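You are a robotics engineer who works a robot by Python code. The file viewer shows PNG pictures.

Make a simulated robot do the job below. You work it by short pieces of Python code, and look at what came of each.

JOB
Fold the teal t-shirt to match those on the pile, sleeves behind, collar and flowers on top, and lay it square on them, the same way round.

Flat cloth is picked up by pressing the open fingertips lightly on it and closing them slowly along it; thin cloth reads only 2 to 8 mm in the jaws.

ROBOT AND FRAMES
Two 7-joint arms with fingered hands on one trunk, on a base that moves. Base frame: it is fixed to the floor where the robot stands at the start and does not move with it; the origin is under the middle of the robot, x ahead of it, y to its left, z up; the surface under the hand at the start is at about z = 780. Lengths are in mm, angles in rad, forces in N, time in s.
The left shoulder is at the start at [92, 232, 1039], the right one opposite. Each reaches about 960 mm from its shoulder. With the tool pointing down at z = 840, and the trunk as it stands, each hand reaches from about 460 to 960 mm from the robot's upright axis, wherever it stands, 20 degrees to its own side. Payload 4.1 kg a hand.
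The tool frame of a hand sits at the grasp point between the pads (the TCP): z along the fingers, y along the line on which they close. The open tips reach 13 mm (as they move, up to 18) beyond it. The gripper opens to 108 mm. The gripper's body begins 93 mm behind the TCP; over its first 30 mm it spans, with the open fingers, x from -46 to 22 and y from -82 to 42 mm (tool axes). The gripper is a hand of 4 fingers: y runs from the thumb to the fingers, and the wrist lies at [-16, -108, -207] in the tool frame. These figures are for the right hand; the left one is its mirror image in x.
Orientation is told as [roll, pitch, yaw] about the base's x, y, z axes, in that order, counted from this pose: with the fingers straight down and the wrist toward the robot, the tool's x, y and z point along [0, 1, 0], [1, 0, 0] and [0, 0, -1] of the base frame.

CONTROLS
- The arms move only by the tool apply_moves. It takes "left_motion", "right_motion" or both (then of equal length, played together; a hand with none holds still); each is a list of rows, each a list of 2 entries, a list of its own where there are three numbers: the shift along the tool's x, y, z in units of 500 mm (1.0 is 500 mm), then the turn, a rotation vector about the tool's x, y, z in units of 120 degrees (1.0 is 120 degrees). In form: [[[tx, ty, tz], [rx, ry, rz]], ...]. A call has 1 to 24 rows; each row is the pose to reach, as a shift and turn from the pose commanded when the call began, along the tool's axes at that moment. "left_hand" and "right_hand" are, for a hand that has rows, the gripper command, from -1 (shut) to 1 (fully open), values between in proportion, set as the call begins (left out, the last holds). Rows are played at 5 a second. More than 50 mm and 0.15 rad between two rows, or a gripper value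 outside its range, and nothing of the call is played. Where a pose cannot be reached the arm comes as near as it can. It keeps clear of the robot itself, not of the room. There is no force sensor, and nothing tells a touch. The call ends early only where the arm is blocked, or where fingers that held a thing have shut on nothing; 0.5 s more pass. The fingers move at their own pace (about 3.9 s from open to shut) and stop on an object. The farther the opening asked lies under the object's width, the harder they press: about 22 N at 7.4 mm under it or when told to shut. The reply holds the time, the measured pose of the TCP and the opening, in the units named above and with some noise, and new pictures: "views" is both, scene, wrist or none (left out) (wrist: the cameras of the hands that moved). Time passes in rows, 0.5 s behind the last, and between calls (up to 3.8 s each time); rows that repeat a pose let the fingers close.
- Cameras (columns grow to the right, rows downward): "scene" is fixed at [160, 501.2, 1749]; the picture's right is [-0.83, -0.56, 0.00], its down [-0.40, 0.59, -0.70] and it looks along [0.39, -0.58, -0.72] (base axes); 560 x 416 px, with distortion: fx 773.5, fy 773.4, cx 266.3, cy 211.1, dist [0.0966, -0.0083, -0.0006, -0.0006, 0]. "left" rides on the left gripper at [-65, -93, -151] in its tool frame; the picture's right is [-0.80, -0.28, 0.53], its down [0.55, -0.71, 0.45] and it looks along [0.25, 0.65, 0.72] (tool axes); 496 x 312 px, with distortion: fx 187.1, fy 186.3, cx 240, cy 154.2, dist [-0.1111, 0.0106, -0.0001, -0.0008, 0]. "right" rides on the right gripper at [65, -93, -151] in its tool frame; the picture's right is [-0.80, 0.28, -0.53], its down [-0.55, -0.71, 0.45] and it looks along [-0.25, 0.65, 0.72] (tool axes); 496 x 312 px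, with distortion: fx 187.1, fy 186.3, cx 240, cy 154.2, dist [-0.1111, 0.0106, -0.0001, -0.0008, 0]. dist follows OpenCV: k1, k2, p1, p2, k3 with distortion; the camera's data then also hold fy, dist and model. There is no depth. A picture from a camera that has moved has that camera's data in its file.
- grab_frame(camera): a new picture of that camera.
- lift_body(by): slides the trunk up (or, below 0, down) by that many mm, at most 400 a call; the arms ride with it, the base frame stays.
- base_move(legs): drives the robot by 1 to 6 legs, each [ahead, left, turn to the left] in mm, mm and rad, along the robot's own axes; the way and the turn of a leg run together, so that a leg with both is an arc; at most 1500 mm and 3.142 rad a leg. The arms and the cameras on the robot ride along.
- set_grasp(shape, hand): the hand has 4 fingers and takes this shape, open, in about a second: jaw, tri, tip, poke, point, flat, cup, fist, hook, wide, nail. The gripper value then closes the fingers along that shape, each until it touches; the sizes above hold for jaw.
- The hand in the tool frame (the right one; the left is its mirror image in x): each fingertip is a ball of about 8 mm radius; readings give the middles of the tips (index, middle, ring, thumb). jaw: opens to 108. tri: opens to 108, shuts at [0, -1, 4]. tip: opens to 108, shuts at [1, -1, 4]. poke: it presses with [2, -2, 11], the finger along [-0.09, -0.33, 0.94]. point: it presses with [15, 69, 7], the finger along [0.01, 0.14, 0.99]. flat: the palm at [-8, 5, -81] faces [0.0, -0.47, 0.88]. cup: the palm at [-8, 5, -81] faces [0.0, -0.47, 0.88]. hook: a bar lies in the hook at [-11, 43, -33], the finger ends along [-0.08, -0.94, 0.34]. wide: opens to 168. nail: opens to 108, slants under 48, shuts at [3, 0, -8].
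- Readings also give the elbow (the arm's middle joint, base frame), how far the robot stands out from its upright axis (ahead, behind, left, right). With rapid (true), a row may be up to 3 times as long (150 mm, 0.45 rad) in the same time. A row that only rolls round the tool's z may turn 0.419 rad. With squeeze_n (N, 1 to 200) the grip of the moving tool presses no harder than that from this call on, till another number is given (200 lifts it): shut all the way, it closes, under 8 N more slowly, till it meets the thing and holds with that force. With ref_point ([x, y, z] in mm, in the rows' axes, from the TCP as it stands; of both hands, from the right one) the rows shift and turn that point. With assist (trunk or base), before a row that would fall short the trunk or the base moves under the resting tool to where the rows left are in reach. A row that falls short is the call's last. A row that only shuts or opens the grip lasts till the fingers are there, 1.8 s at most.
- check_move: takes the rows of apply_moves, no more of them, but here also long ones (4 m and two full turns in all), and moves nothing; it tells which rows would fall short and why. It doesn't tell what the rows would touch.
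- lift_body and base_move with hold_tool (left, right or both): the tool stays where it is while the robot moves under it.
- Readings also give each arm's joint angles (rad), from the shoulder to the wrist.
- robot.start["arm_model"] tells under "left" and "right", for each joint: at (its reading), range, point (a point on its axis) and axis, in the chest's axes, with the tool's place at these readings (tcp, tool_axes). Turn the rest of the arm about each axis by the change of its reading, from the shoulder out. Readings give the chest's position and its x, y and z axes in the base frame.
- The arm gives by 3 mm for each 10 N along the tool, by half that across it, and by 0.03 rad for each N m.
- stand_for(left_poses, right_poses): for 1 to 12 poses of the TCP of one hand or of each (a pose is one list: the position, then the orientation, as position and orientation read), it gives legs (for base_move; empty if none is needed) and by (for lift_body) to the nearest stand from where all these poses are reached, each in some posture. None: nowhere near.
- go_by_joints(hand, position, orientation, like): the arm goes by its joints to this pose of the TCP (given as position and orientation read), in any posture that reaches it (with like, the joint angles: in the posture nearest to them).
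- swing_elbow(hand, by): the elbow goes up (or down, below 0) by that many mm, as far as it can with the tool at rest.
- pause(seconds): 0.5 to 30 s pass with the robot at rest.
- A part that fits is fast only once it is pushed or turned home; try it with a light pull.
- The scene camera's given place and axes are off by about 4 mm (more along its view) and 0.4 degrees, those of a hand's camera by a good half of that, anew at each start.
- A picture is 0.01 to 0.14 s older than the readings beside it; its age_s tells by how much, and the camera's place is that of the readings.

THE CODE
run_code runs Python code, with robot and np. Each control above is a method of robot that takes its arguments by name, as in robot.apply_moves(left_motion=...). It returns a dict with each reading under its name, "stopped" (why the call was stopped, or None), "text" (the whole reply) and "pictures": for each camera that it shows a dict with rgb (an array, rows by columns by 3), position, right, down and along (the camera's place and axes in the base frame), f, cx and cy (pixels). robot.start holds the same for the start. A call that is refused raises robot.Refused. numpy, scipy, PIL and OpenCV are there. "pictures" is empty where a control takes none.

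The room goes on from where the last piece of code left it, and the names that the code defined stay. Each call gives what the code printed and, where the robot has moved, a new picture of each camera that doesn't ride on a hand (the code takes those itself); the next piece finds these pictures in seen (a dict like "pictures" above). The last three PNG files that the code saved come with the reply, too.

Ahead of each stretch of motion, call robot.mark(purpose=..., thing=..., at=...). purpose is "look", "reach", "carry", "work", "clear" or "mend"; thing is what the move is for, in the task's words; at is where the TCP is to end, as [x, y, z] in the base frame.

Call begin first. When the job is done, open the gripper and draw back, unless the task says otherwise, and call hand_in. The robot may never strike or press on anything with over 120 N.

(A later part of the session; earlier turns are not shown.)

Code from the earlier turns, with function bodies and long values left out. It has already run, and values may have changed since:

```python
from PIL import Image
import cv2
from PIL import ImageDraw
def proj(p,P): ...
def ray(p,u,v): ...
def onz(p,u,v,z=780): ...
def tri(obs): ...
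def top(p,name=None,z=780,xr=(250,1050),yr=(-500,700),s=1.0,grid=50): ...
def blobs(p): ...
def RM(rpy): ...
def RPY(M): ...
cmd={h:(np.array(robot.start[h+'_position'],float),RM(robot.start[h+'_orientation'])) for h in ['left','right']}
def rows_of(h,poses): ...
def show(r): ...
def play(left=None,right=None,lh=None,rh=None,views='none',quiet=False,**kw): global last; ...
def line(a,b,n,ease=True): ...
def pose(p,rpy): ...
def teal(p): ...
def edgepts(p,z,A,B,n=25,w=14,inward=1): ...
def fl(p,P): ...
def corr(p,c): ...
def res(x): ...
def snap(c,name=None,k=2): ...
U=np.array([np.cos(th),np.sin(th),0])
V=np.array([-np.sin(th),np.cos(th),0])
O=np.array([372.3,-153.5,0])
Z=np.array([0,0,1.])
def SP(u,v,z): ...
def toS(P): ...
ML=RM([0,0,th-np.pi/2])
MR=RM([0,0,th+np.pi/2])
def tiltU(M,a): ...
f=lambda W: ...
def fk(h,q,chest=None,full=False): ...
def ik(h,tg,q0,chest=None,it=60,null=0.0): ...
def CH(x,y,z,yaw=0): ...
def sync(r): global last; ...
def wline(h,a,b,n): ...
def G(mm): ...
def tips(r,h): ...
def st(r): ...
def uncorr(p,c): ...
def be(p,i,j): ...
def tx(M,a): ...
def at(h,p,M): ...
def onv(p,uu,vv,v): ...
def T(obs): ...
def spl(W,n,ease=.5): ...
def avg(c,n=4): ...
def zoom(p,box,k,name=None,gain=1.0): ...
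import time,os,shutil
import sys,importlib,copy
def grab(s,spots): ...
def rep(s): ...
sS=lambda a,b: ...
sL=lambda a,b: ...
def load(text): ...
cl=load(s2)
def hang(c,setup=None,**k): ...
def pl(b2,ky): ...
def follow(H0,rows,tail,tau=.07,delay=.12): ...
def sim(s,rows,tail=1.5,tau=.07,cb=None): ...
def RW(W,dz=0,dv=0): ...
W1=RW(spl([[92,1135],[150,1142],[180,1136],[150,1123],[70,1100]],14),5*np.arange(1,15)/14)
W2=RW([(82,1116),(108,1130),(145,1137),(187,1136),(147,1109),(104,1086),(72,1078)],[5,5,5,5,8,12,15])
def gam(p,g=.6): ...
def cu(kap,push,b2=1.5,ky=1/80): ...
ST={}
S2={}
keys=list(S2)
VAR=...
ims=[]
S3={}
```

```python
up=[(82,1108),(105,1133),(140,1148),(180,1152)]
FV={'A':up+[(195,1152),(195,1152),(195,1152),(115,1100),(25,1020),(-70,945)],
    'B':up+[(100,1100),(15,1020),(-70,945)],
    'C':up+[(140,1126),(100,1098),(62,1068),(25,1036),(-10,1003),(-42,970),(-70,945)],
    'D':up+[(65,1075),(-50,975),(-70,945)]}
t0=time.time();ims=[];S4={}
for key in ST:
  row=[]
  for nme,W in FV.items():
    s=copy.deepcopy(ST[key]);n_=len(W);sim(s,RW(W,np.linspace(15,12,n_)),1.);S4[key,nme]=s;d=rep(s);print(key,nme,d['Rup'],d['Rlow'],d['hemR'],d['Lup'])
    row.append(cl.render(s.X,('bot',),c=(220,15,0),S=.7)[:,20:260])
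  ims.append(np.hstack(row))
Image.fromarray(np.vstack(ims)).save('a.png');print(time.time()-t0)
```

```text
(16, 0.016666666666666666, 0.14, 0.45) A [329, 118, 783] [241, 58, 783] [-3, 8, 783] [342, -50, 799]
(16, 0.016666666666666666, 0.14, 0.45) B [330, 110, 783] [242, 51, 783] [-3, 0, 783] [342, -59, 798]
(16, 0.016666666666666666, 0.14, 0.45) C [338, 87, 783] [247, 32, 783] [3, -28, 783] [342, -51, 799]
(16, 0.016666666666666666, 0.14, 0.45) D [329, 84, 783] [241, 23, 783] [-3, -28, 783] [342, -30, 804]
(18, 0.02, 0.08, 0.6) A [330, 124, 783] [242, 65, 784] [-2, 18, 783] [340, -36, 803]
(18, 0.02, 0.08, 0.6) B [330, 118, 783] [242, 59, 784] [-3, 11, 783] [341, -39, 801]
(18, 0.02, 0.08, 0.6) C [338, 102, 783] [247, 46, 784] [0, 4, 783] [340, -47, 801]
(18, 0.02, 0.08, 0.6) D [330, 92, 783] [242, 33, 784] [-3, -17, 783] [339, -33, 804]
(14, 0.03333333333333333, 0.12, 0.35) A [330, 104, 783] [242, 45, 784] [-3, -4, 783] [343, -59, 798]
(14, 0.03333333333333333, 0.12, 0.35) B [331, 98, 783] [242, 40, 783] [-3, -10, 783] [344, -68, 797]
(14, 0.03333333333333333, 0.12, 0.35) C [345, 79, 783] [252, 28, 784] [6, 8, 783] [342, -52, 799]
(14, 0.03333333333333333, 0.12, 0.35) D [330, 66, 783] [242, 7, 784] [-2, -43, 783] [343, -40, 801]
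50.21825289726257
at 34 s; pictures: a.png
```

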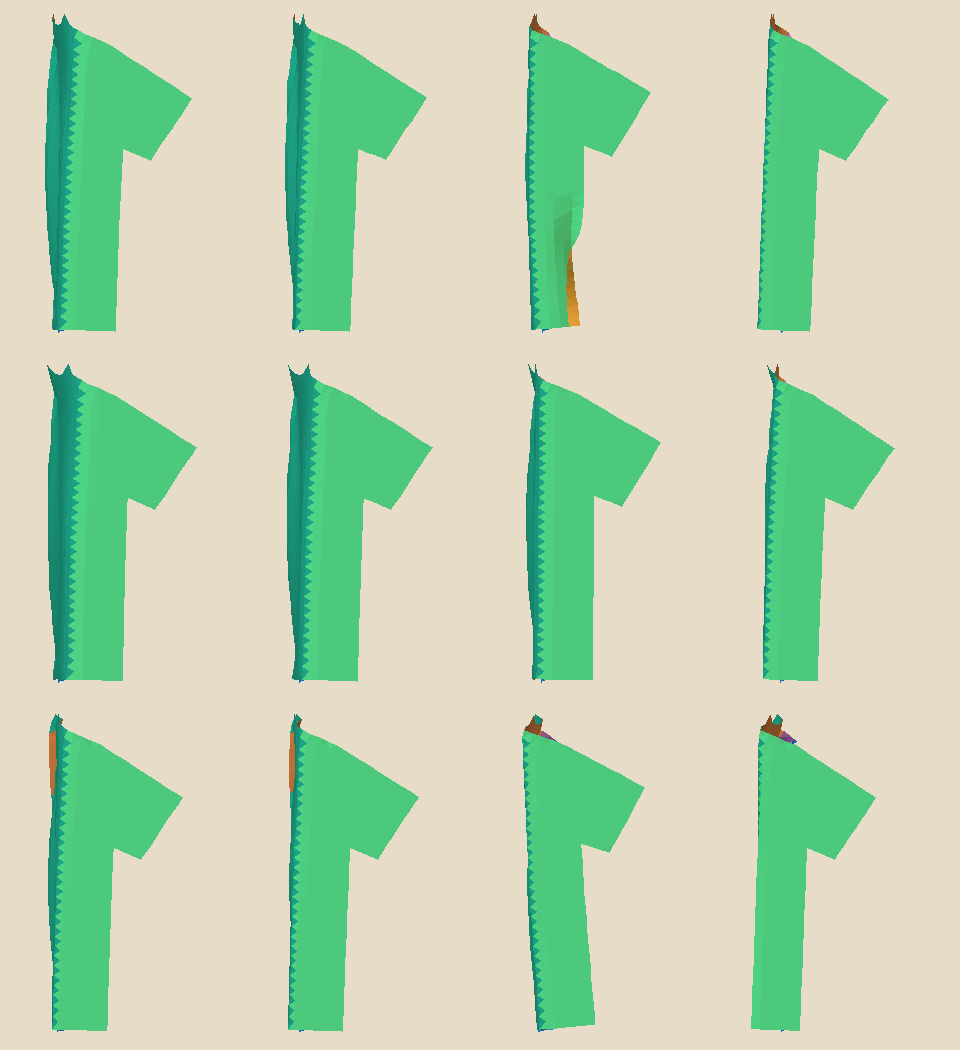

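```python
W=FV['B'];dz=[12,9,6,5,5,5,6]
PL=[at('left',SP(396,v,z),ML) for v,z in W];PR=[at('right',SP(24,v,z+a),MR) for (v,z),a in zip(W,dz)]
c=robot.check_move(left_motion=rows_of('left',PL),right_motion=rows_of('right',PR))['text'];print(c)
if c.startswith('every'):
    robot.mark(purpose='mend',thing='teal t-shirt: lay the right sleeve and side flat, face down',at=SP(396,-70,945).tolist())
    r=play(PL,PR,rapid=True);print(r['text'][:200])
    for i in range(2):snap('scene')
    L8=snap('left','l.png');R8=snap('right','r.png');S8=snap('scene','s.png')
```

```text
every row is in reach
left fingertips at the last pose, as now bent (base frame): [[766.0, -168.0, 946.0], [786.0, -167.0, 945.0], [802.0, -160.0, 949.0], [773.0, -152.0, 946.0]]
right fingertips at the last pose, as now bent (base frame): [[395.0, -212.0, 951.0], [414.0, -208.0, 951.0], [432.0, -209.0, 955.0], [406.0, -224.0, 952.0]]
left [776.0, -167.3, 948.4] [-0.002, -0.002, -1.407] open 0.0 | cmd [ 775.3 -164.   949. ] [ 0.    0.   -1.41] elbow [533.0, 191.0, 1116.0]
right [406.8, -215.8, 955.5] [-0.002, -0.002, 1.73] open 0.0 | cmd [ 406.5 -213.8  955. ] [0.   0.   1.73] elbow [228.0, -559.0, 1032.0]
t 36.1 stopped None chest [5.2, -1.9, 1126.1]
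time: 36.1
left_position: [776.0, -167.3, 948.4]
left_orientation: [-0.002, -0.002, -1.407]
left_opening: 0.0
left_shape: jaw
left_fingertips: [[-10.7, 1.4, 4.0], [10.5, 3.4, 4.8], [27.1, 0.4, 1.2], [
at 38 s; pictures: scene, l.png, r.png, s.png
```

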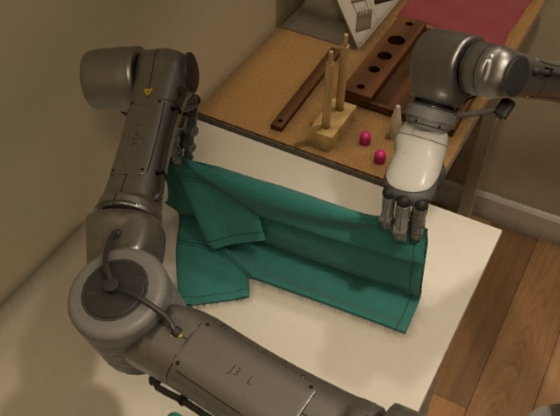

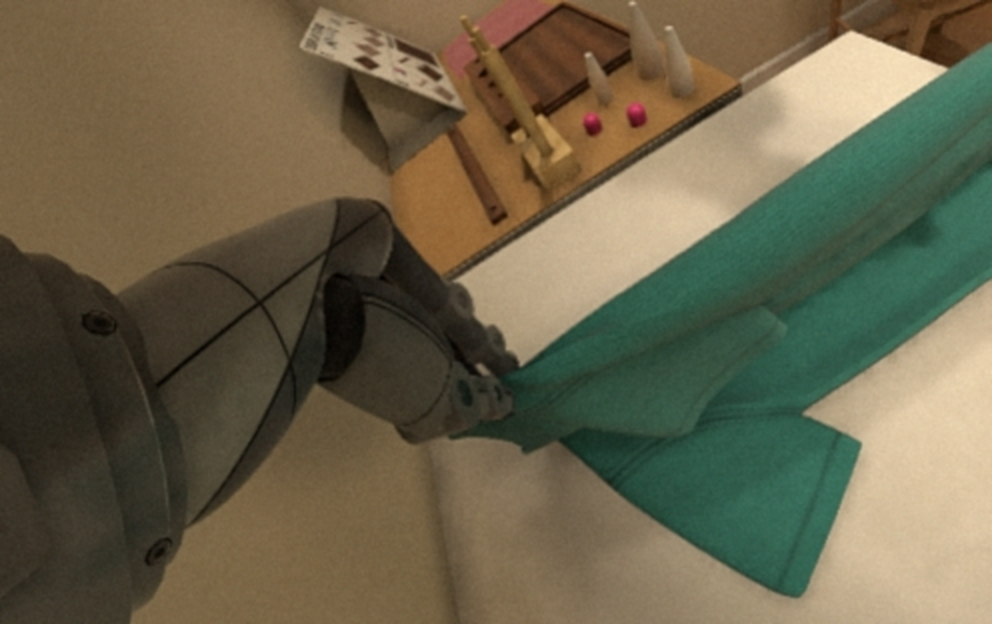

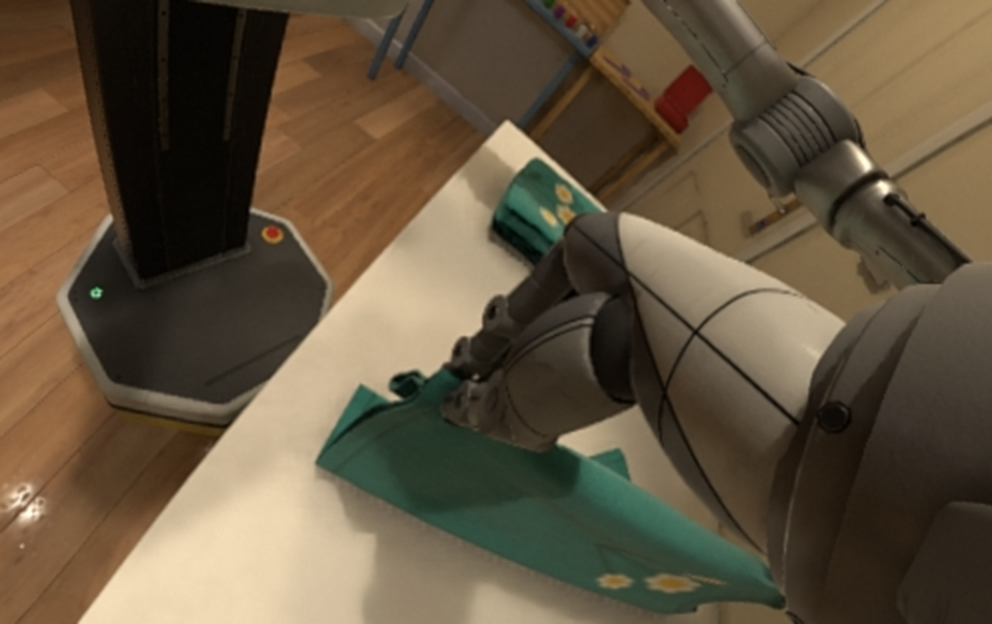

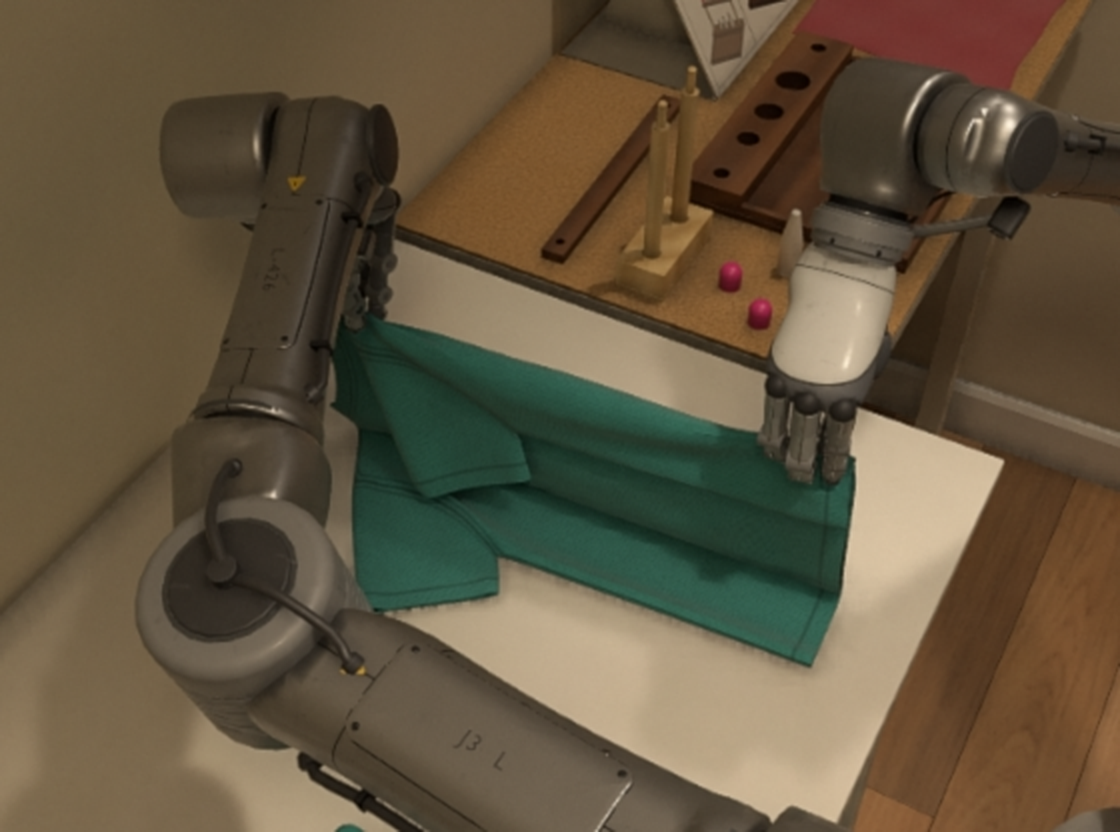

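```python
S8=avg('scene');L8=avg('left');R8=avg('right')
def topS(p,name=None,z=785,ur=(-40,480),vr=(-170,200),s=1.8,gain=1.):
    us=np.arange(ur[1],ur[0],-1/s);vs=np.arange(vr[1],vr[0],-1/s);UU,VV=np.meshgrid(us,vs,indexing='ij')
    uv=np.nan_to_num(proj(p,O+UU[...,None]*U+VV[...,None]*V+z*Z),nan=-100).astype(np.float32)
    I=Image.fromarray(np.clip(cv2.remap(p['rgb'],uv[...,0],uv[...,1],cv2.INTER_CUBIC)*float(gain),0,255).astype(np.uint8));d=ImageDraw.Draw(I,'RGBA')
    for u in range(int(np.ceil(ur[0]/50)*50),ur[1],50):y=(ur[1]-u)*s;d.line([0,y,I.width,y],fill=(255,255,255,55));d.text((2,y-11),str(u),fill=(255,255,0,255))
    for v in range(int(np.ceil(vr[0]/50)*50),vr[1],50):xx=(vr[1]-v)*s;d.line([xx,0,xx,I.height],fill=(255,255,255,55));d.text((xx+2,2),str(v),fill=(255,255,0,255))
    if name:I.save(name)
    return I
def hs(ims,name): Image.fromarray(np.hstack([np.array(i) for i in ims])).save(name)
hs([topS(S8,gain=1.3),topS(L8,gain=1.3)],'a.png')
print('hem',T([(S8,405.5,332),(R8,180,192)]),'armpit',T([(S8,249,276.5),(L8,402,205.5)]),'Rlow',T([(S8,248.5,297),(L8,430,222)]))
print('Lup',T([(S8,215,249),(L8,346,217)]),'Llow',T([(S8,264,239.5),(L8,393,163.5)]),'colR',T([(S8,166,203),(L8,262,226)]))
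```

```text
hem (array([ -5.3 , -24.16, 786.94]), array([0.4, 0.4])) armpit (array([253.38, -18.6 , 789.33]), array([0.4, 0.4])) Rlow (array([237.47,  16.17, 785.56]), array([0.5, 0.5]))
Lup (array([325.3 , -40.11, 799.27]), array([0.3, 0.3])) Llow (array([243.78, -57.03, 844.42]), array([0.7, 0.7])) colR (array([440.03, -81.33, 819.77]), array([1., 1.]))
at 38 s; pictures: a.png
```

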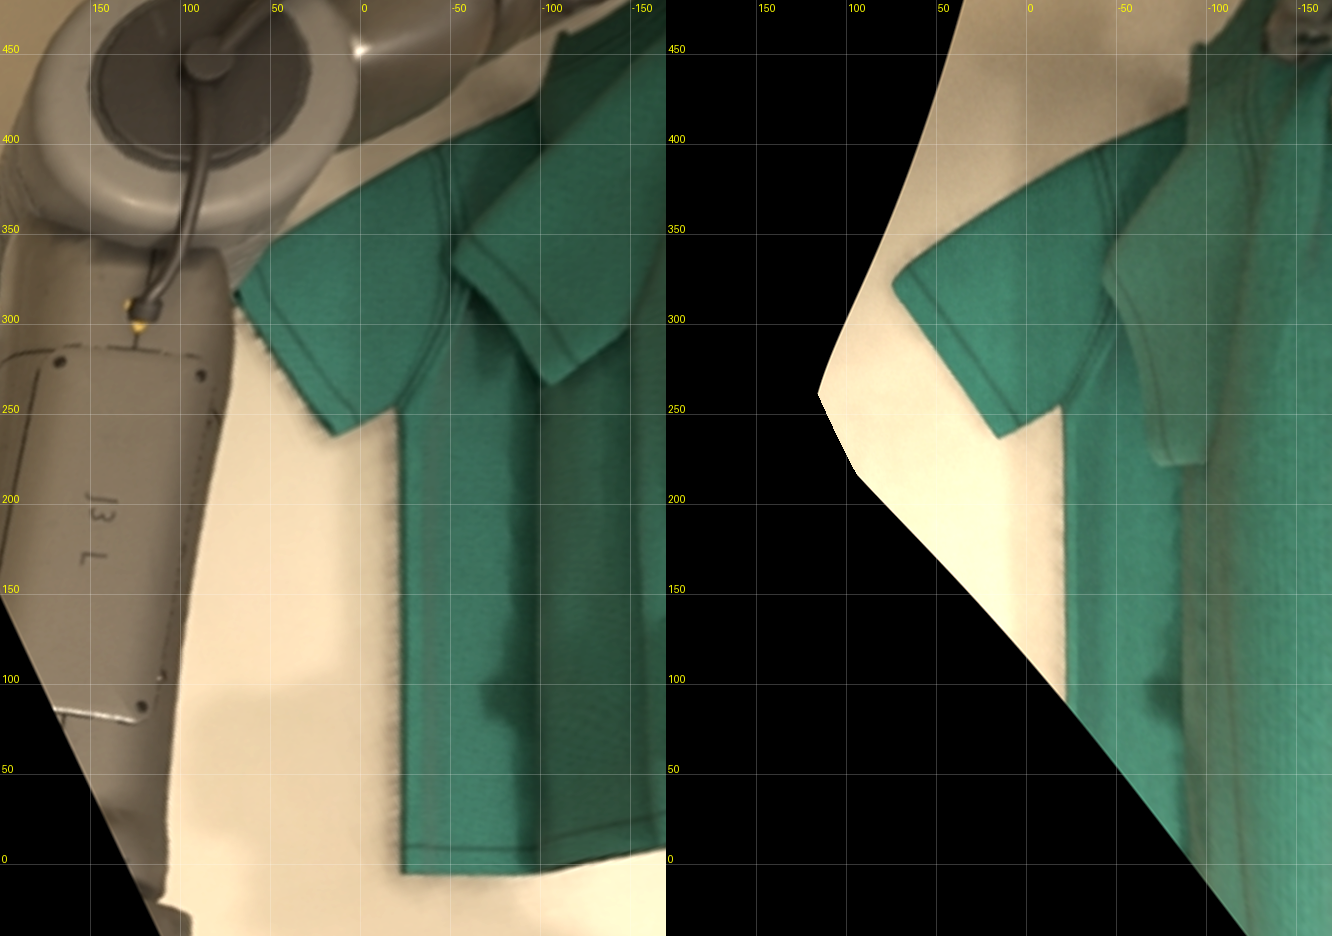

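```python
VAR={'a':[(-24,930),(12,897),(40,858),(58,820),(66,803)],
     'b':[(-25,926),(5,887),(28,845),(50,812),(66,803)],
     'c':[(-10,900),(40,828),(66,803)],
     'd':[(-30,916),(0,877),(24,835),(48,809),(66,803)]}
ims=[];S3={}
for key in ST:
  row=[]
  for nme,W in VAR.items():
    s=copy.deepcopy(S4[key,'D']);n_=len(W);sim(s,RW(W,np.linspace(6,0,n_),np.linspace(0,10,n_)),.8);S3[key,nme]=s;d=rep(s);print(key,nme,d['Lup'],d['Llow'],d['hemL'],d['hemR'],s.X[cl.vid(130,166)].round(),s.X[:,1].min().round(),s.X[:,1].max().round())
    row.append(cl.render(s.X,('bot',),c=(220,0,0),S=.7)[:,40:240])
    sl=np.where(np.abs(cl.P[:,0]-135)<8)[0];sl=sl[np.argsort(cl.P[sl,1])];I=Image.new('RGB',(150,350),'white');ImageDraw.Draw(I).line([(20+2*s.X[i,2],175-1.5*s.X[i,1]) for i in sl],fill='black');row.append(np.array(I))
  ims.append(np.hstack(row))
Image.fromarray(np.vstack(ims)).save('a.png')
```

```text
(16, 0.016666666666666666, 0.14, 0.45) a [346, -26, 785] [249, 19, 785] [-1, 47, 783] [0, -22, 783] [124.  50.   0.] -91.0 108.0
(16, 0.016666666666666666, 0.14, 0.45) b [344, -38, 785] [249, 9, 785] [-1, 40, 783] [-2, -27, 783] [123.  44.  -0.] -94.0 102.0
(16, 0.016666666666666666, 0.14, 0.45) c [338, -63, 785] [247, -8, 784] [-3, 40, 783] [-1, -12, 783] [122.  34.   0.] -82.0 99.0
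(16, 0.016666666666666666, 0.14, 0.45) d [343, -57, 785] [250, -6, 784] [-3, 40, 783] [-1, -13, 783] [122.  36.   0.] -82.0 99.0
(18, 0.02, 0.08, 0.6) a [341, -35, 785] [249, 17, 785] [-1, 54, 783] [-2, -17, 783] [124.  60.  -0.] -85.0 103.0
(18, 0.02, 0.08, 0.6) b [340, -42, 785] [247, 8, 785] [-4, 40, 783] [-2, -16, 783] [121.  32.  -0.] -85.0 98.0
(18, 0.02, 0.08, 0.6) c [338, -68, 785] [247, -13, 785] [-4, 40, 783] [-3, -18, 783] [121.  32.   0.] -87.0 98.0
(18, 0.02, 0.08, 0.6) d [338, -67, 785] [247, -12, 785] [-4, 40, 783] [-3, -16, 783] [121.  32.   0.] -85.0 99.0
(14, 0.03333333333333333, 0.12, 0.35) a [342, -23, 785] [247, 24, 784] [-3, 48, 783] [-1, -39, 783] [122.  44.   0.] -94.0 100.0
(14, 0.03333333333333333, 0.12, 0.35) b [348, -29, 785] [250, 11, 785] [-3, 41, 783] [0, -27, 783] [121.  32.   0.] -95.0 97.0
(14, 0.03333333333333333, 0.12, 0.35) c [344, -59, 785] [250, -8, 784] [-3, 41, 783] [-1, -27, 783] [122.  35.   0.] -96.0 97.0
(14, 0.03333333333333333, 0.12, 0.35) d [348, -56, 784] [251, -11, 785] [-3, 40, 783] [0, -26, 783] [122.  34.  -0.] -96.0 97.0
at 38 s; pictures: a.png
```

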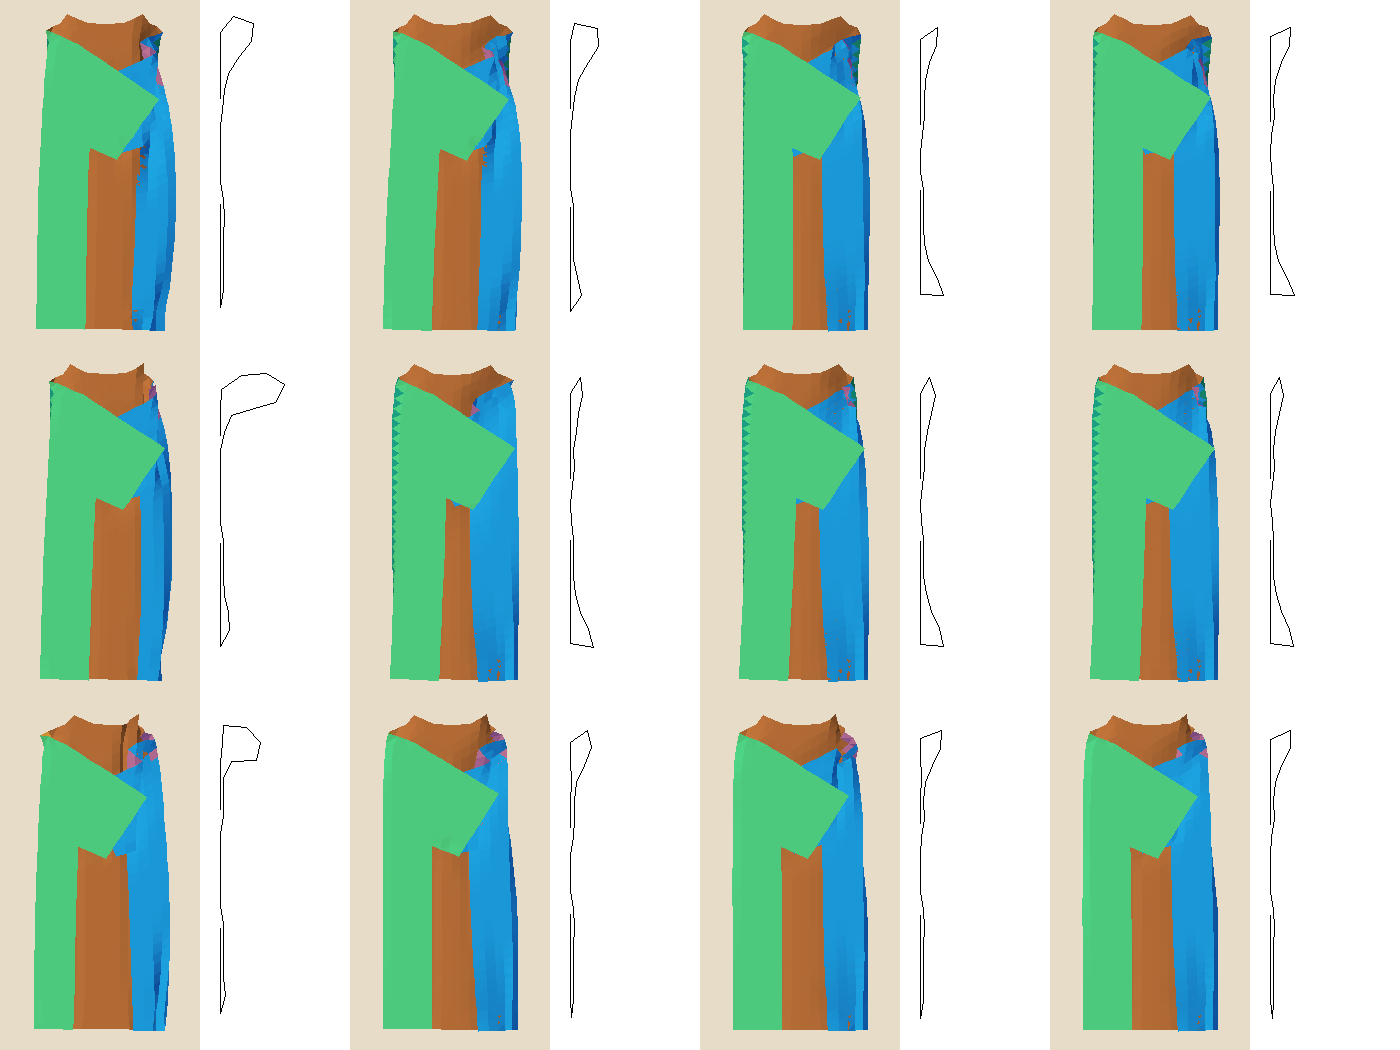

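```python
W=[(-30,916),(0,877),(24,835),(47,809),(64,803)];dz=[5,3,2,1,0];dv=[0,2,4,6,8];ta=[-.06,-.13,-.2,-.27,-.33]
PL=[at('left',SP(396,v,z),tiltU(ML,t)) for (v,z),t in zip(W,ta)];PR=[at('right',SP(24,v+b,z+a),tiltU(MR,t)) for (v,z),a,b,t in zip(W,dz,dv,ta)]
print([round(np.linalg.norm(a[0]-b[0]),1) for a,b in zip([cmd['right']]+PR,PR)],[round(np.linalg.norm(a[0]-b[0]),1) for a,b in zip([cmd['left']]+PL,PL)])
c=robot.check_move(left_motion=rows_of('left',PL),right_motion=rows_of('right',PR))['text'];print(c)
if c.startswith('every'):
    robot.mark(purpose='work',thing='teal t-shirt: lay the front over, left sleeve and side behind',at=SP(396,64,803).tolist())
    r=play(PL,PR,rapid=True);st(r)
    L9=snap('left','l.png');R9=snap('right','r.png');S9=snap('scene')
    hs([topS(S9,z=790,gain=1.3),topS(L9,z=790,gain=1.3)],'a.png')
```

```text
[np.float64(50.4), np.float64(52.5), np.float64(50.7), np.float64(37.2), np.float64(20.5)] [np.float64(49.4), np.float64(49.1), np.float64(48.3), np.float64(34.7), np.float64(18.3)]
every row is in reach
left fingertips at the last pose, as now bent (base frame): [[744.0, -36.0, 806.0], [764.0, -34.0, 805.0], [780.0, -27.0, 808.0], [752.0, -20.0, 801.0]]
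right fingertips at the last pose, as now bent (base frame): [[373.0, -73.0, 800.0], [391.0, -69.0, 800.0], [409.0, -68.0, 805.0], [383.0, -83.0, 805.0]]
left [753.9, -31.1, 809.5] [0.004, -0.332, -1.405] open 0.0 | cmd [753.4 -30.2 808.6] [-0.   -0.33 -1.41] elbow [472.0, 356.0, 996.0]
right [382.6, -72.2, 805.8] [-0.004, 0.332, 1.733] open 0.0 | cmd [383.4 -72.6 805.2] [0.   0.33 1.73] elbow [311.0, -425.0, 953.0]
t 39.9 stopped None chest [5.0, -0.1, 1127.2]
left tips tool [[-10.7, 1.4, 4.0], [7.2, 2.7, 5.8], [27.1, 0.4, 1.2], [0.0, -13.2, 3.5]] tip bottoms z [798.1 796.9 800.6 793.9] dz 0.9
right tips tool [[10.3, 2.6, 5.4], [-8.9, 3.7, 5.0], [-26.7, 0.0, 1.0], [1.4, -10.2, 4.3]] tip bottoms z [791.8 791.9 797.  797.1] dz 0.6
at 40 s; pictures: scene, l.png, r.png, a.png
```

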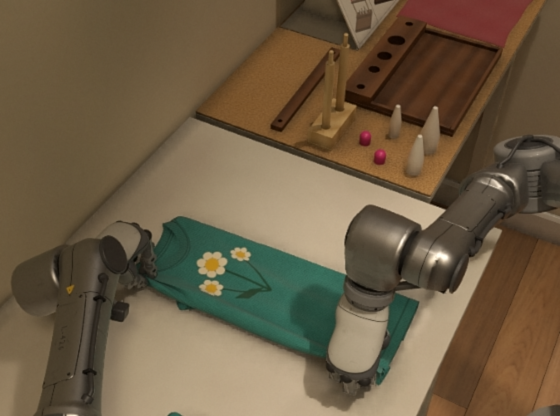

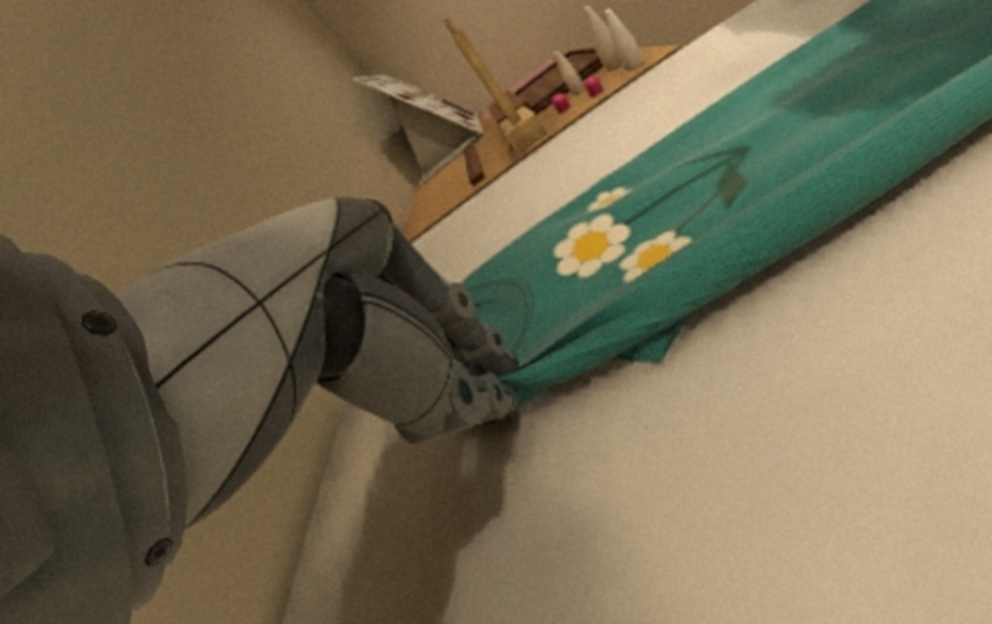

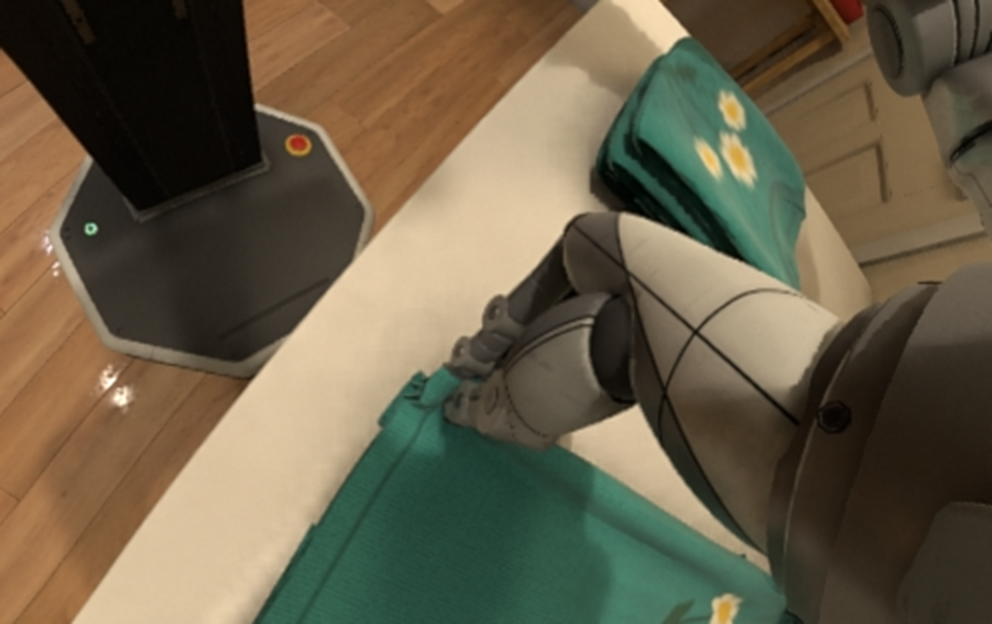

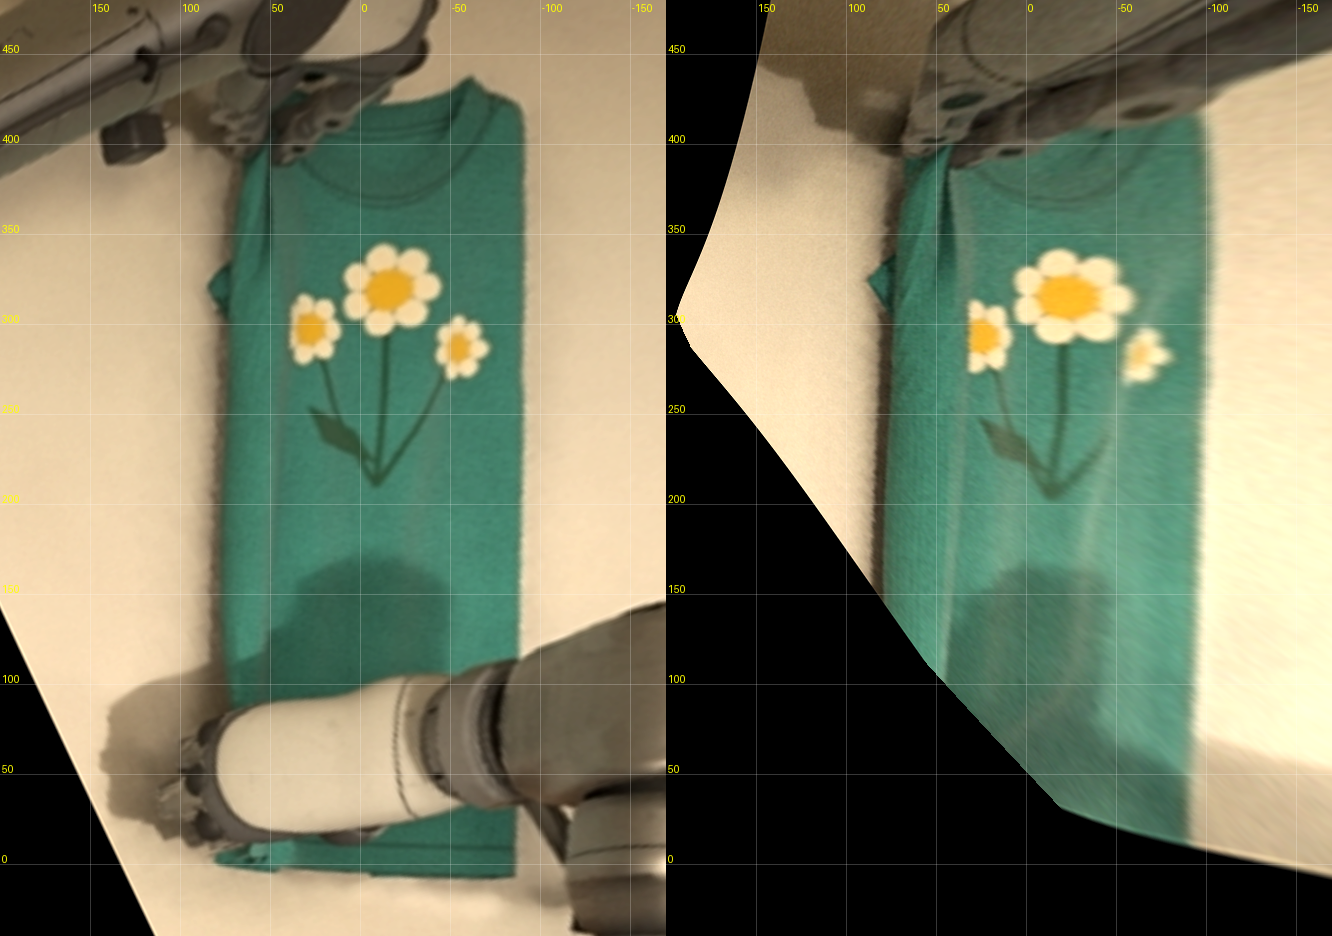

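```python
S9=avg('scene');L9=avg('left');R9=avg('right')
print('bigflower',T([(S9,211.5,263.5),(L9,296,122.5)]),'stem',T([(S9,270,290.5),(L9,373,73)]),'tip',T([(S9,182,310),(L9,331,181)]))
VAR={'flat':[(72,806),(80,803)],
     'hop':[(62,835),(72,825),(86,803)],
     'hop2':[(52,845),(50,870),(72,835),(88,811),(100,803)],
     'hop3':[(45,845),(25,885),(55,848),(78,815),(95,803)]}
def met(s):
    b=np.abs(cl.P[:,0]-320)<15;b&=np.abs(cl.P[:,1])<130;c=np.abs(cl.P[:,0]-130)<15;X=s.X
    return 'tip-edge %.0f  w320 %.0f w130 %.0f  righthalf %.0f  R %.0f flap1 %.0f Lup %.0f'%(X[cl.vid(338,-261),1]-X[b,1].max(),np.ptp(X[b,1]),np.ptp(X[c,1]),X[cl.vid(320,0),1]-X[b,1].min(),X[b,1].min(),X[c,1].max()-X[cl.vid(130,166),1],X[b,1].max()-X[cl.vid(338,261),1])
for key in ST:
  print(key,met(S3[key,'d']))
  for nme,W in VAR.items():
    s=copy.deepcopy(S3[key,'d']);s.muc=.9;s.mu=min(s.mu,.45);sim(s,RW(W,0,8),.8);print('   ',nme,met(s))
```

```text
bigflower (array([315.44, -10.84, 797.07]), array([1.4, 1.4])) stem (array([209.1 ,  -3.55, 795.9 ]), array([0.7, 0.7])) tip (array([323.08,  76.46, 775.48]), array([1., 1.]))
(16, 0.016666666666666666, 0.14, 0.45) tip-edge -5  w320 172 w130 179  righthalf 84  R -81 flap1 63 Lup 148
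    flat tip-edge -14  w320 179 w130 193  righthalf 96  R -78 flap1 67 Lup 153
    hop tip-edge -20  w320 184 w130 193  righthalf 97  R -76 flap1 67 Lup 154
    hop2 tip-edge -26  w320 182 w130 193  righthalf 96  R -60 flap1 67 Lup 154
    hop3 tip-edge -29  w320 190 w130 194  righthalf 97  R -66 flap1 67 Lup 163
(18, 0.02, 0.08, 0.6) tip-edge -1  w320 175 w130 180  righthalf 85  R -82 flap1 67 Lup 160
    flat tip-edge -14  w320 179 w130 192  righthalf 90  R -72 flap1 67 Lup 160
    hop tip-edge -22  w320 188 w130 193  righthalf 95  R -72 flap1 67 Lup 163
    hop2 tip-edge -28  w320 191 w130 193  righthalf 97  R -62 flap1 67 Lup 163
    hop3 tip-edge -26  w320 190 w130 193  righthalf 97  R -67 flap1 67 Lup 163
(14, 0.03333333333333333, 0.12, 0.35) tip-edge -18  w320 180 w130 192  righthalf 97  R -95 flap1 63 Lup 141
    flat tip-edge -29  w320 181 w130 190  righthalf 101  R -83 flap1 65 Lup 151
    hop tip-edge -31  w320 184 w130 190  righthalf 103  R -80 flap1 65 Lup 151
    hop2 tip-edge -33  w320 185 w130 190  righthalf 104  R -67 flap1 65 Lup 151
    hop3 tip-edge -32  w320 184 w130 191  righthalf 104  R -71 flap1 66 Lup 151
at 40 s; pictures: none, as the robot has not moved
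```

```python
W=[(63,832),(71,823),(82,801)];dv=[7,6,4]
PL=[at('left',SP(396,v,z),tiltU(ML,-.33)) for (v,z) in W];PR=[at('right',SP(24,v+b,z),tiltU(MR,-.33)) for (v,z),b in zip(W,dv)]
robot.mark(purpose='work',thing='teal t-shirt: draw the fold to the width of the pile',at=SP(396,82,801).tolist())
r=play(PL,PR);st(r)
L9=snap('left','l.png');R9=snap('right','r.png');S9=snap('scene')
hs([topS(S9,z=792,gain=1.3),topS(L9,z=792,gain=1.3)],'a.png')
```

```text
left [750.9, -13.4, 807.2] [0.004, -0.332, -1.405] open 0.0 | cmd [750.5 -12.4 806.6] [-0.   -0.33 -1.41] elbow [466.0, 370.0, 998.0]
right [380.4, -58.1, 804.3] [-0.002, 0.332, 1.731] open 0.0 | cmd [381.1 -58.8 803.2] [0.   0.33 1.73] elbow [317.0, -413.0, 951.0]
t 41.1 stopped None chest [5.0, 0.1, 1126.5]
left tips tool [[-10.7, 1.4, 4.0], [7.2, 2.7, 5.8], [27.1, 0.4, 1.2], [0.0, -13.2, 3.5]] tip bottoms z [795.8 794.6 798.3 791.6] dz 0.6
right tips tool [[10.3, 2.6, 5.4], [-8.9, 3.7, 5.0], [-26.7, 0.0, 1.0], [1.4, -10.2, 4.3]] tip bottoms z [790.3 790.4 795.4 795.6] dz 1.1
at 41 s; pictures: scene, l.png, r.png, a.png
```

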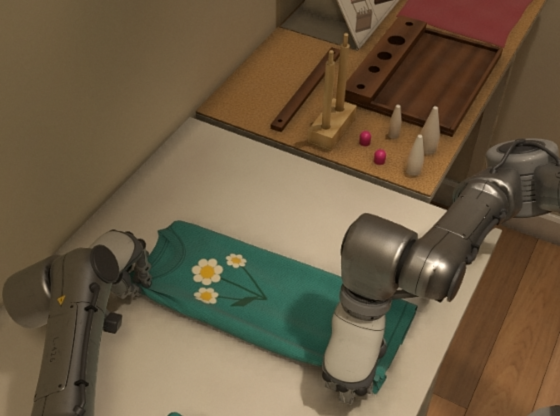

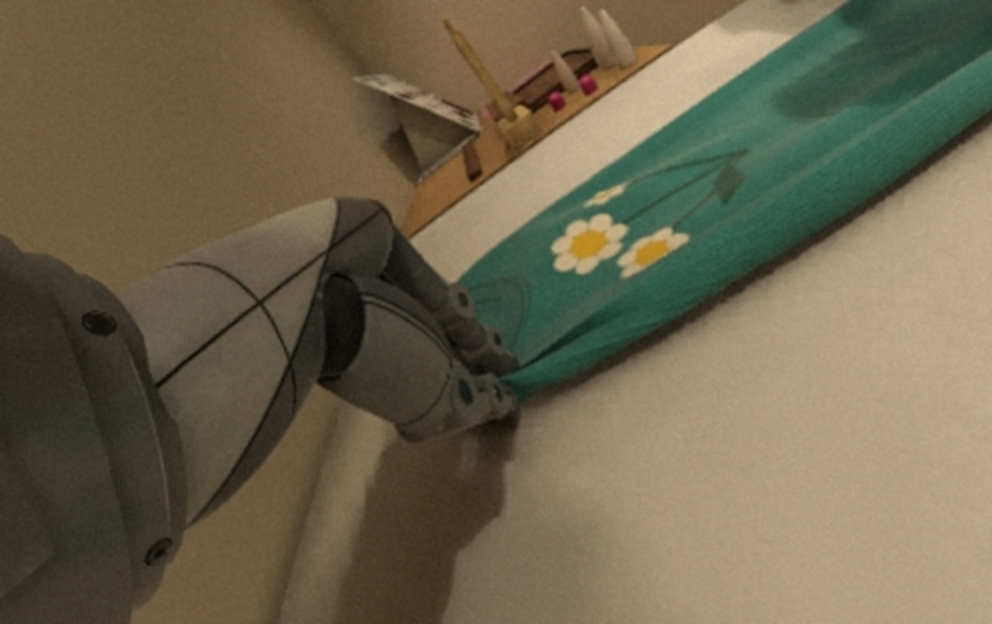

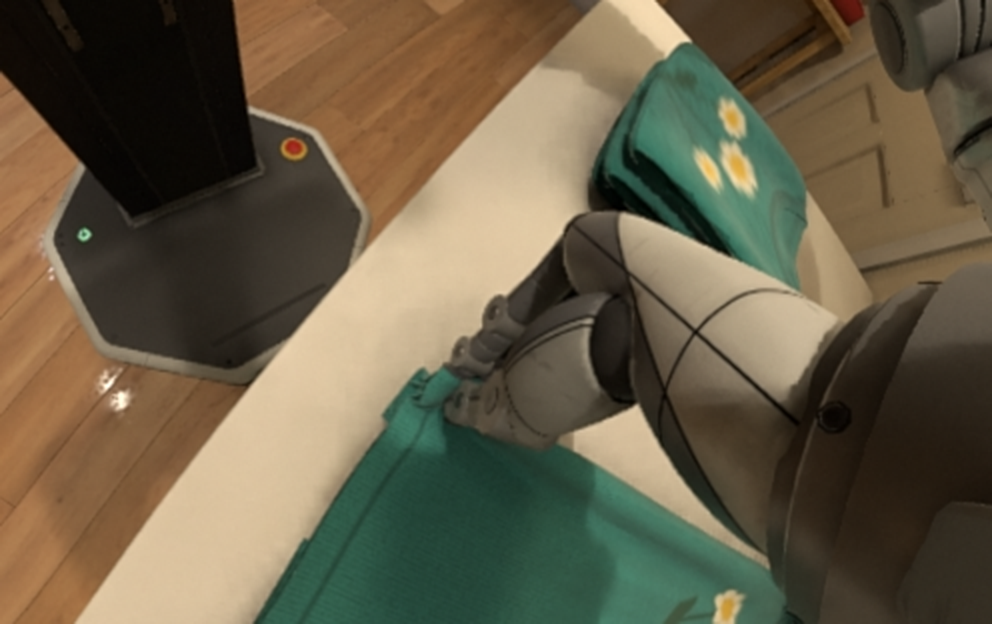

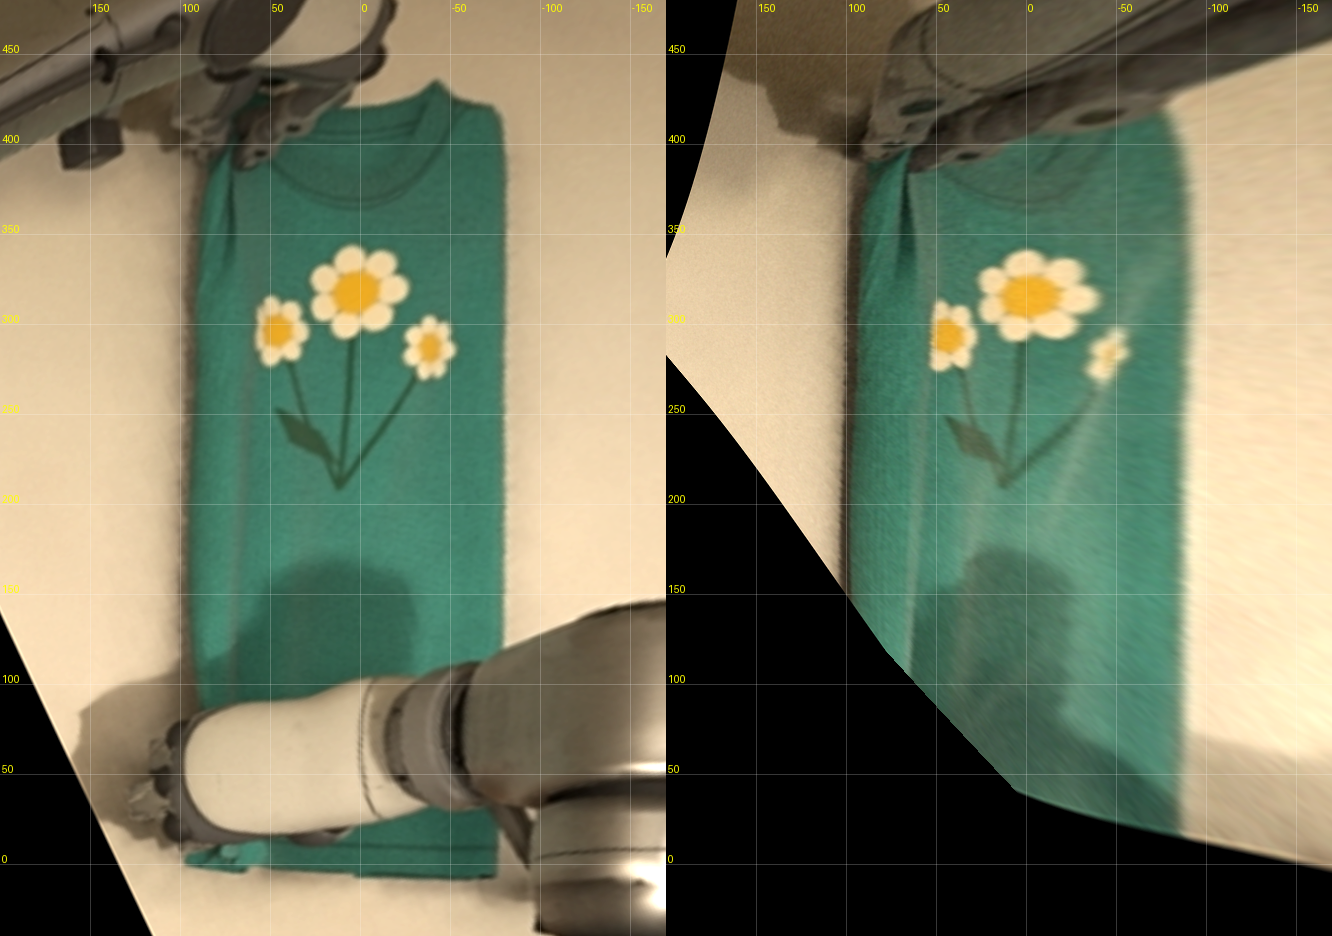

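```python
W=[(82,801),(84,801.5),(87,802),(90,803),(93,805),(96,808),(99,816),(102,832),(104,855),(105,875)]
PL=[at('left',SP(396,v,z),tiltU(ML,-.33)) for (v,z) in W];PR=[at('right',SP(24,v+4,z+1),tiltU(MR,-.33)) for (v,z) in W]
robot.mark(purpose='clear',thing='teal t-shirt, sides folded behind',at=SP(396,105,875).tolist())
r=play(PL,PR,G(45),G(45));st(r)
L10=snap('left','l.png');R10=snap('right','r.png');S10=snap('scene')
hs([topS(S10,z=792,gain=1.3),topS(L10,z=792,gain=1.3)],'a.png')
```

```text
left [746.9, 9.6, 881.0] [0.004, -0.33, -1.405] open 44.5 | cmd [746.8  10.3 880.6] [-0.   -0.33 -1.41] elbow [464.0, 397.0, 1034.0]
right [376.5, -35.1, 879.4] [-0.003, 0.33, 1.731] open 44.1 | cmd [377.4 -36.1 878.2] [0.   0.33 1.73] elbow [351.0, -387.0, 990.0]
t 44.6 stopped None chest [5.0, 0.3, 1126.4]
left tips tool [[-8.6, 31.1, 3.9], [10.0, 30.0, 3.7], [27.6, 30.6, 0.8], [2.7, -30.9, 3.1]] tip bottoms z [879.4 879.3 882.3 860.1] dz 0.4
right tips tool [[7.9, 30.1, 3.5], [-10.1, 29.8, 4.9], [-27.3, 30.6, 1.7], [-3.2, -31.0, 2.7]] tip bottoms z [858.3 857.1 860.  878.9] dz 1.2
at 45 s; pictures: scene, l.png, r.png, a.png
```

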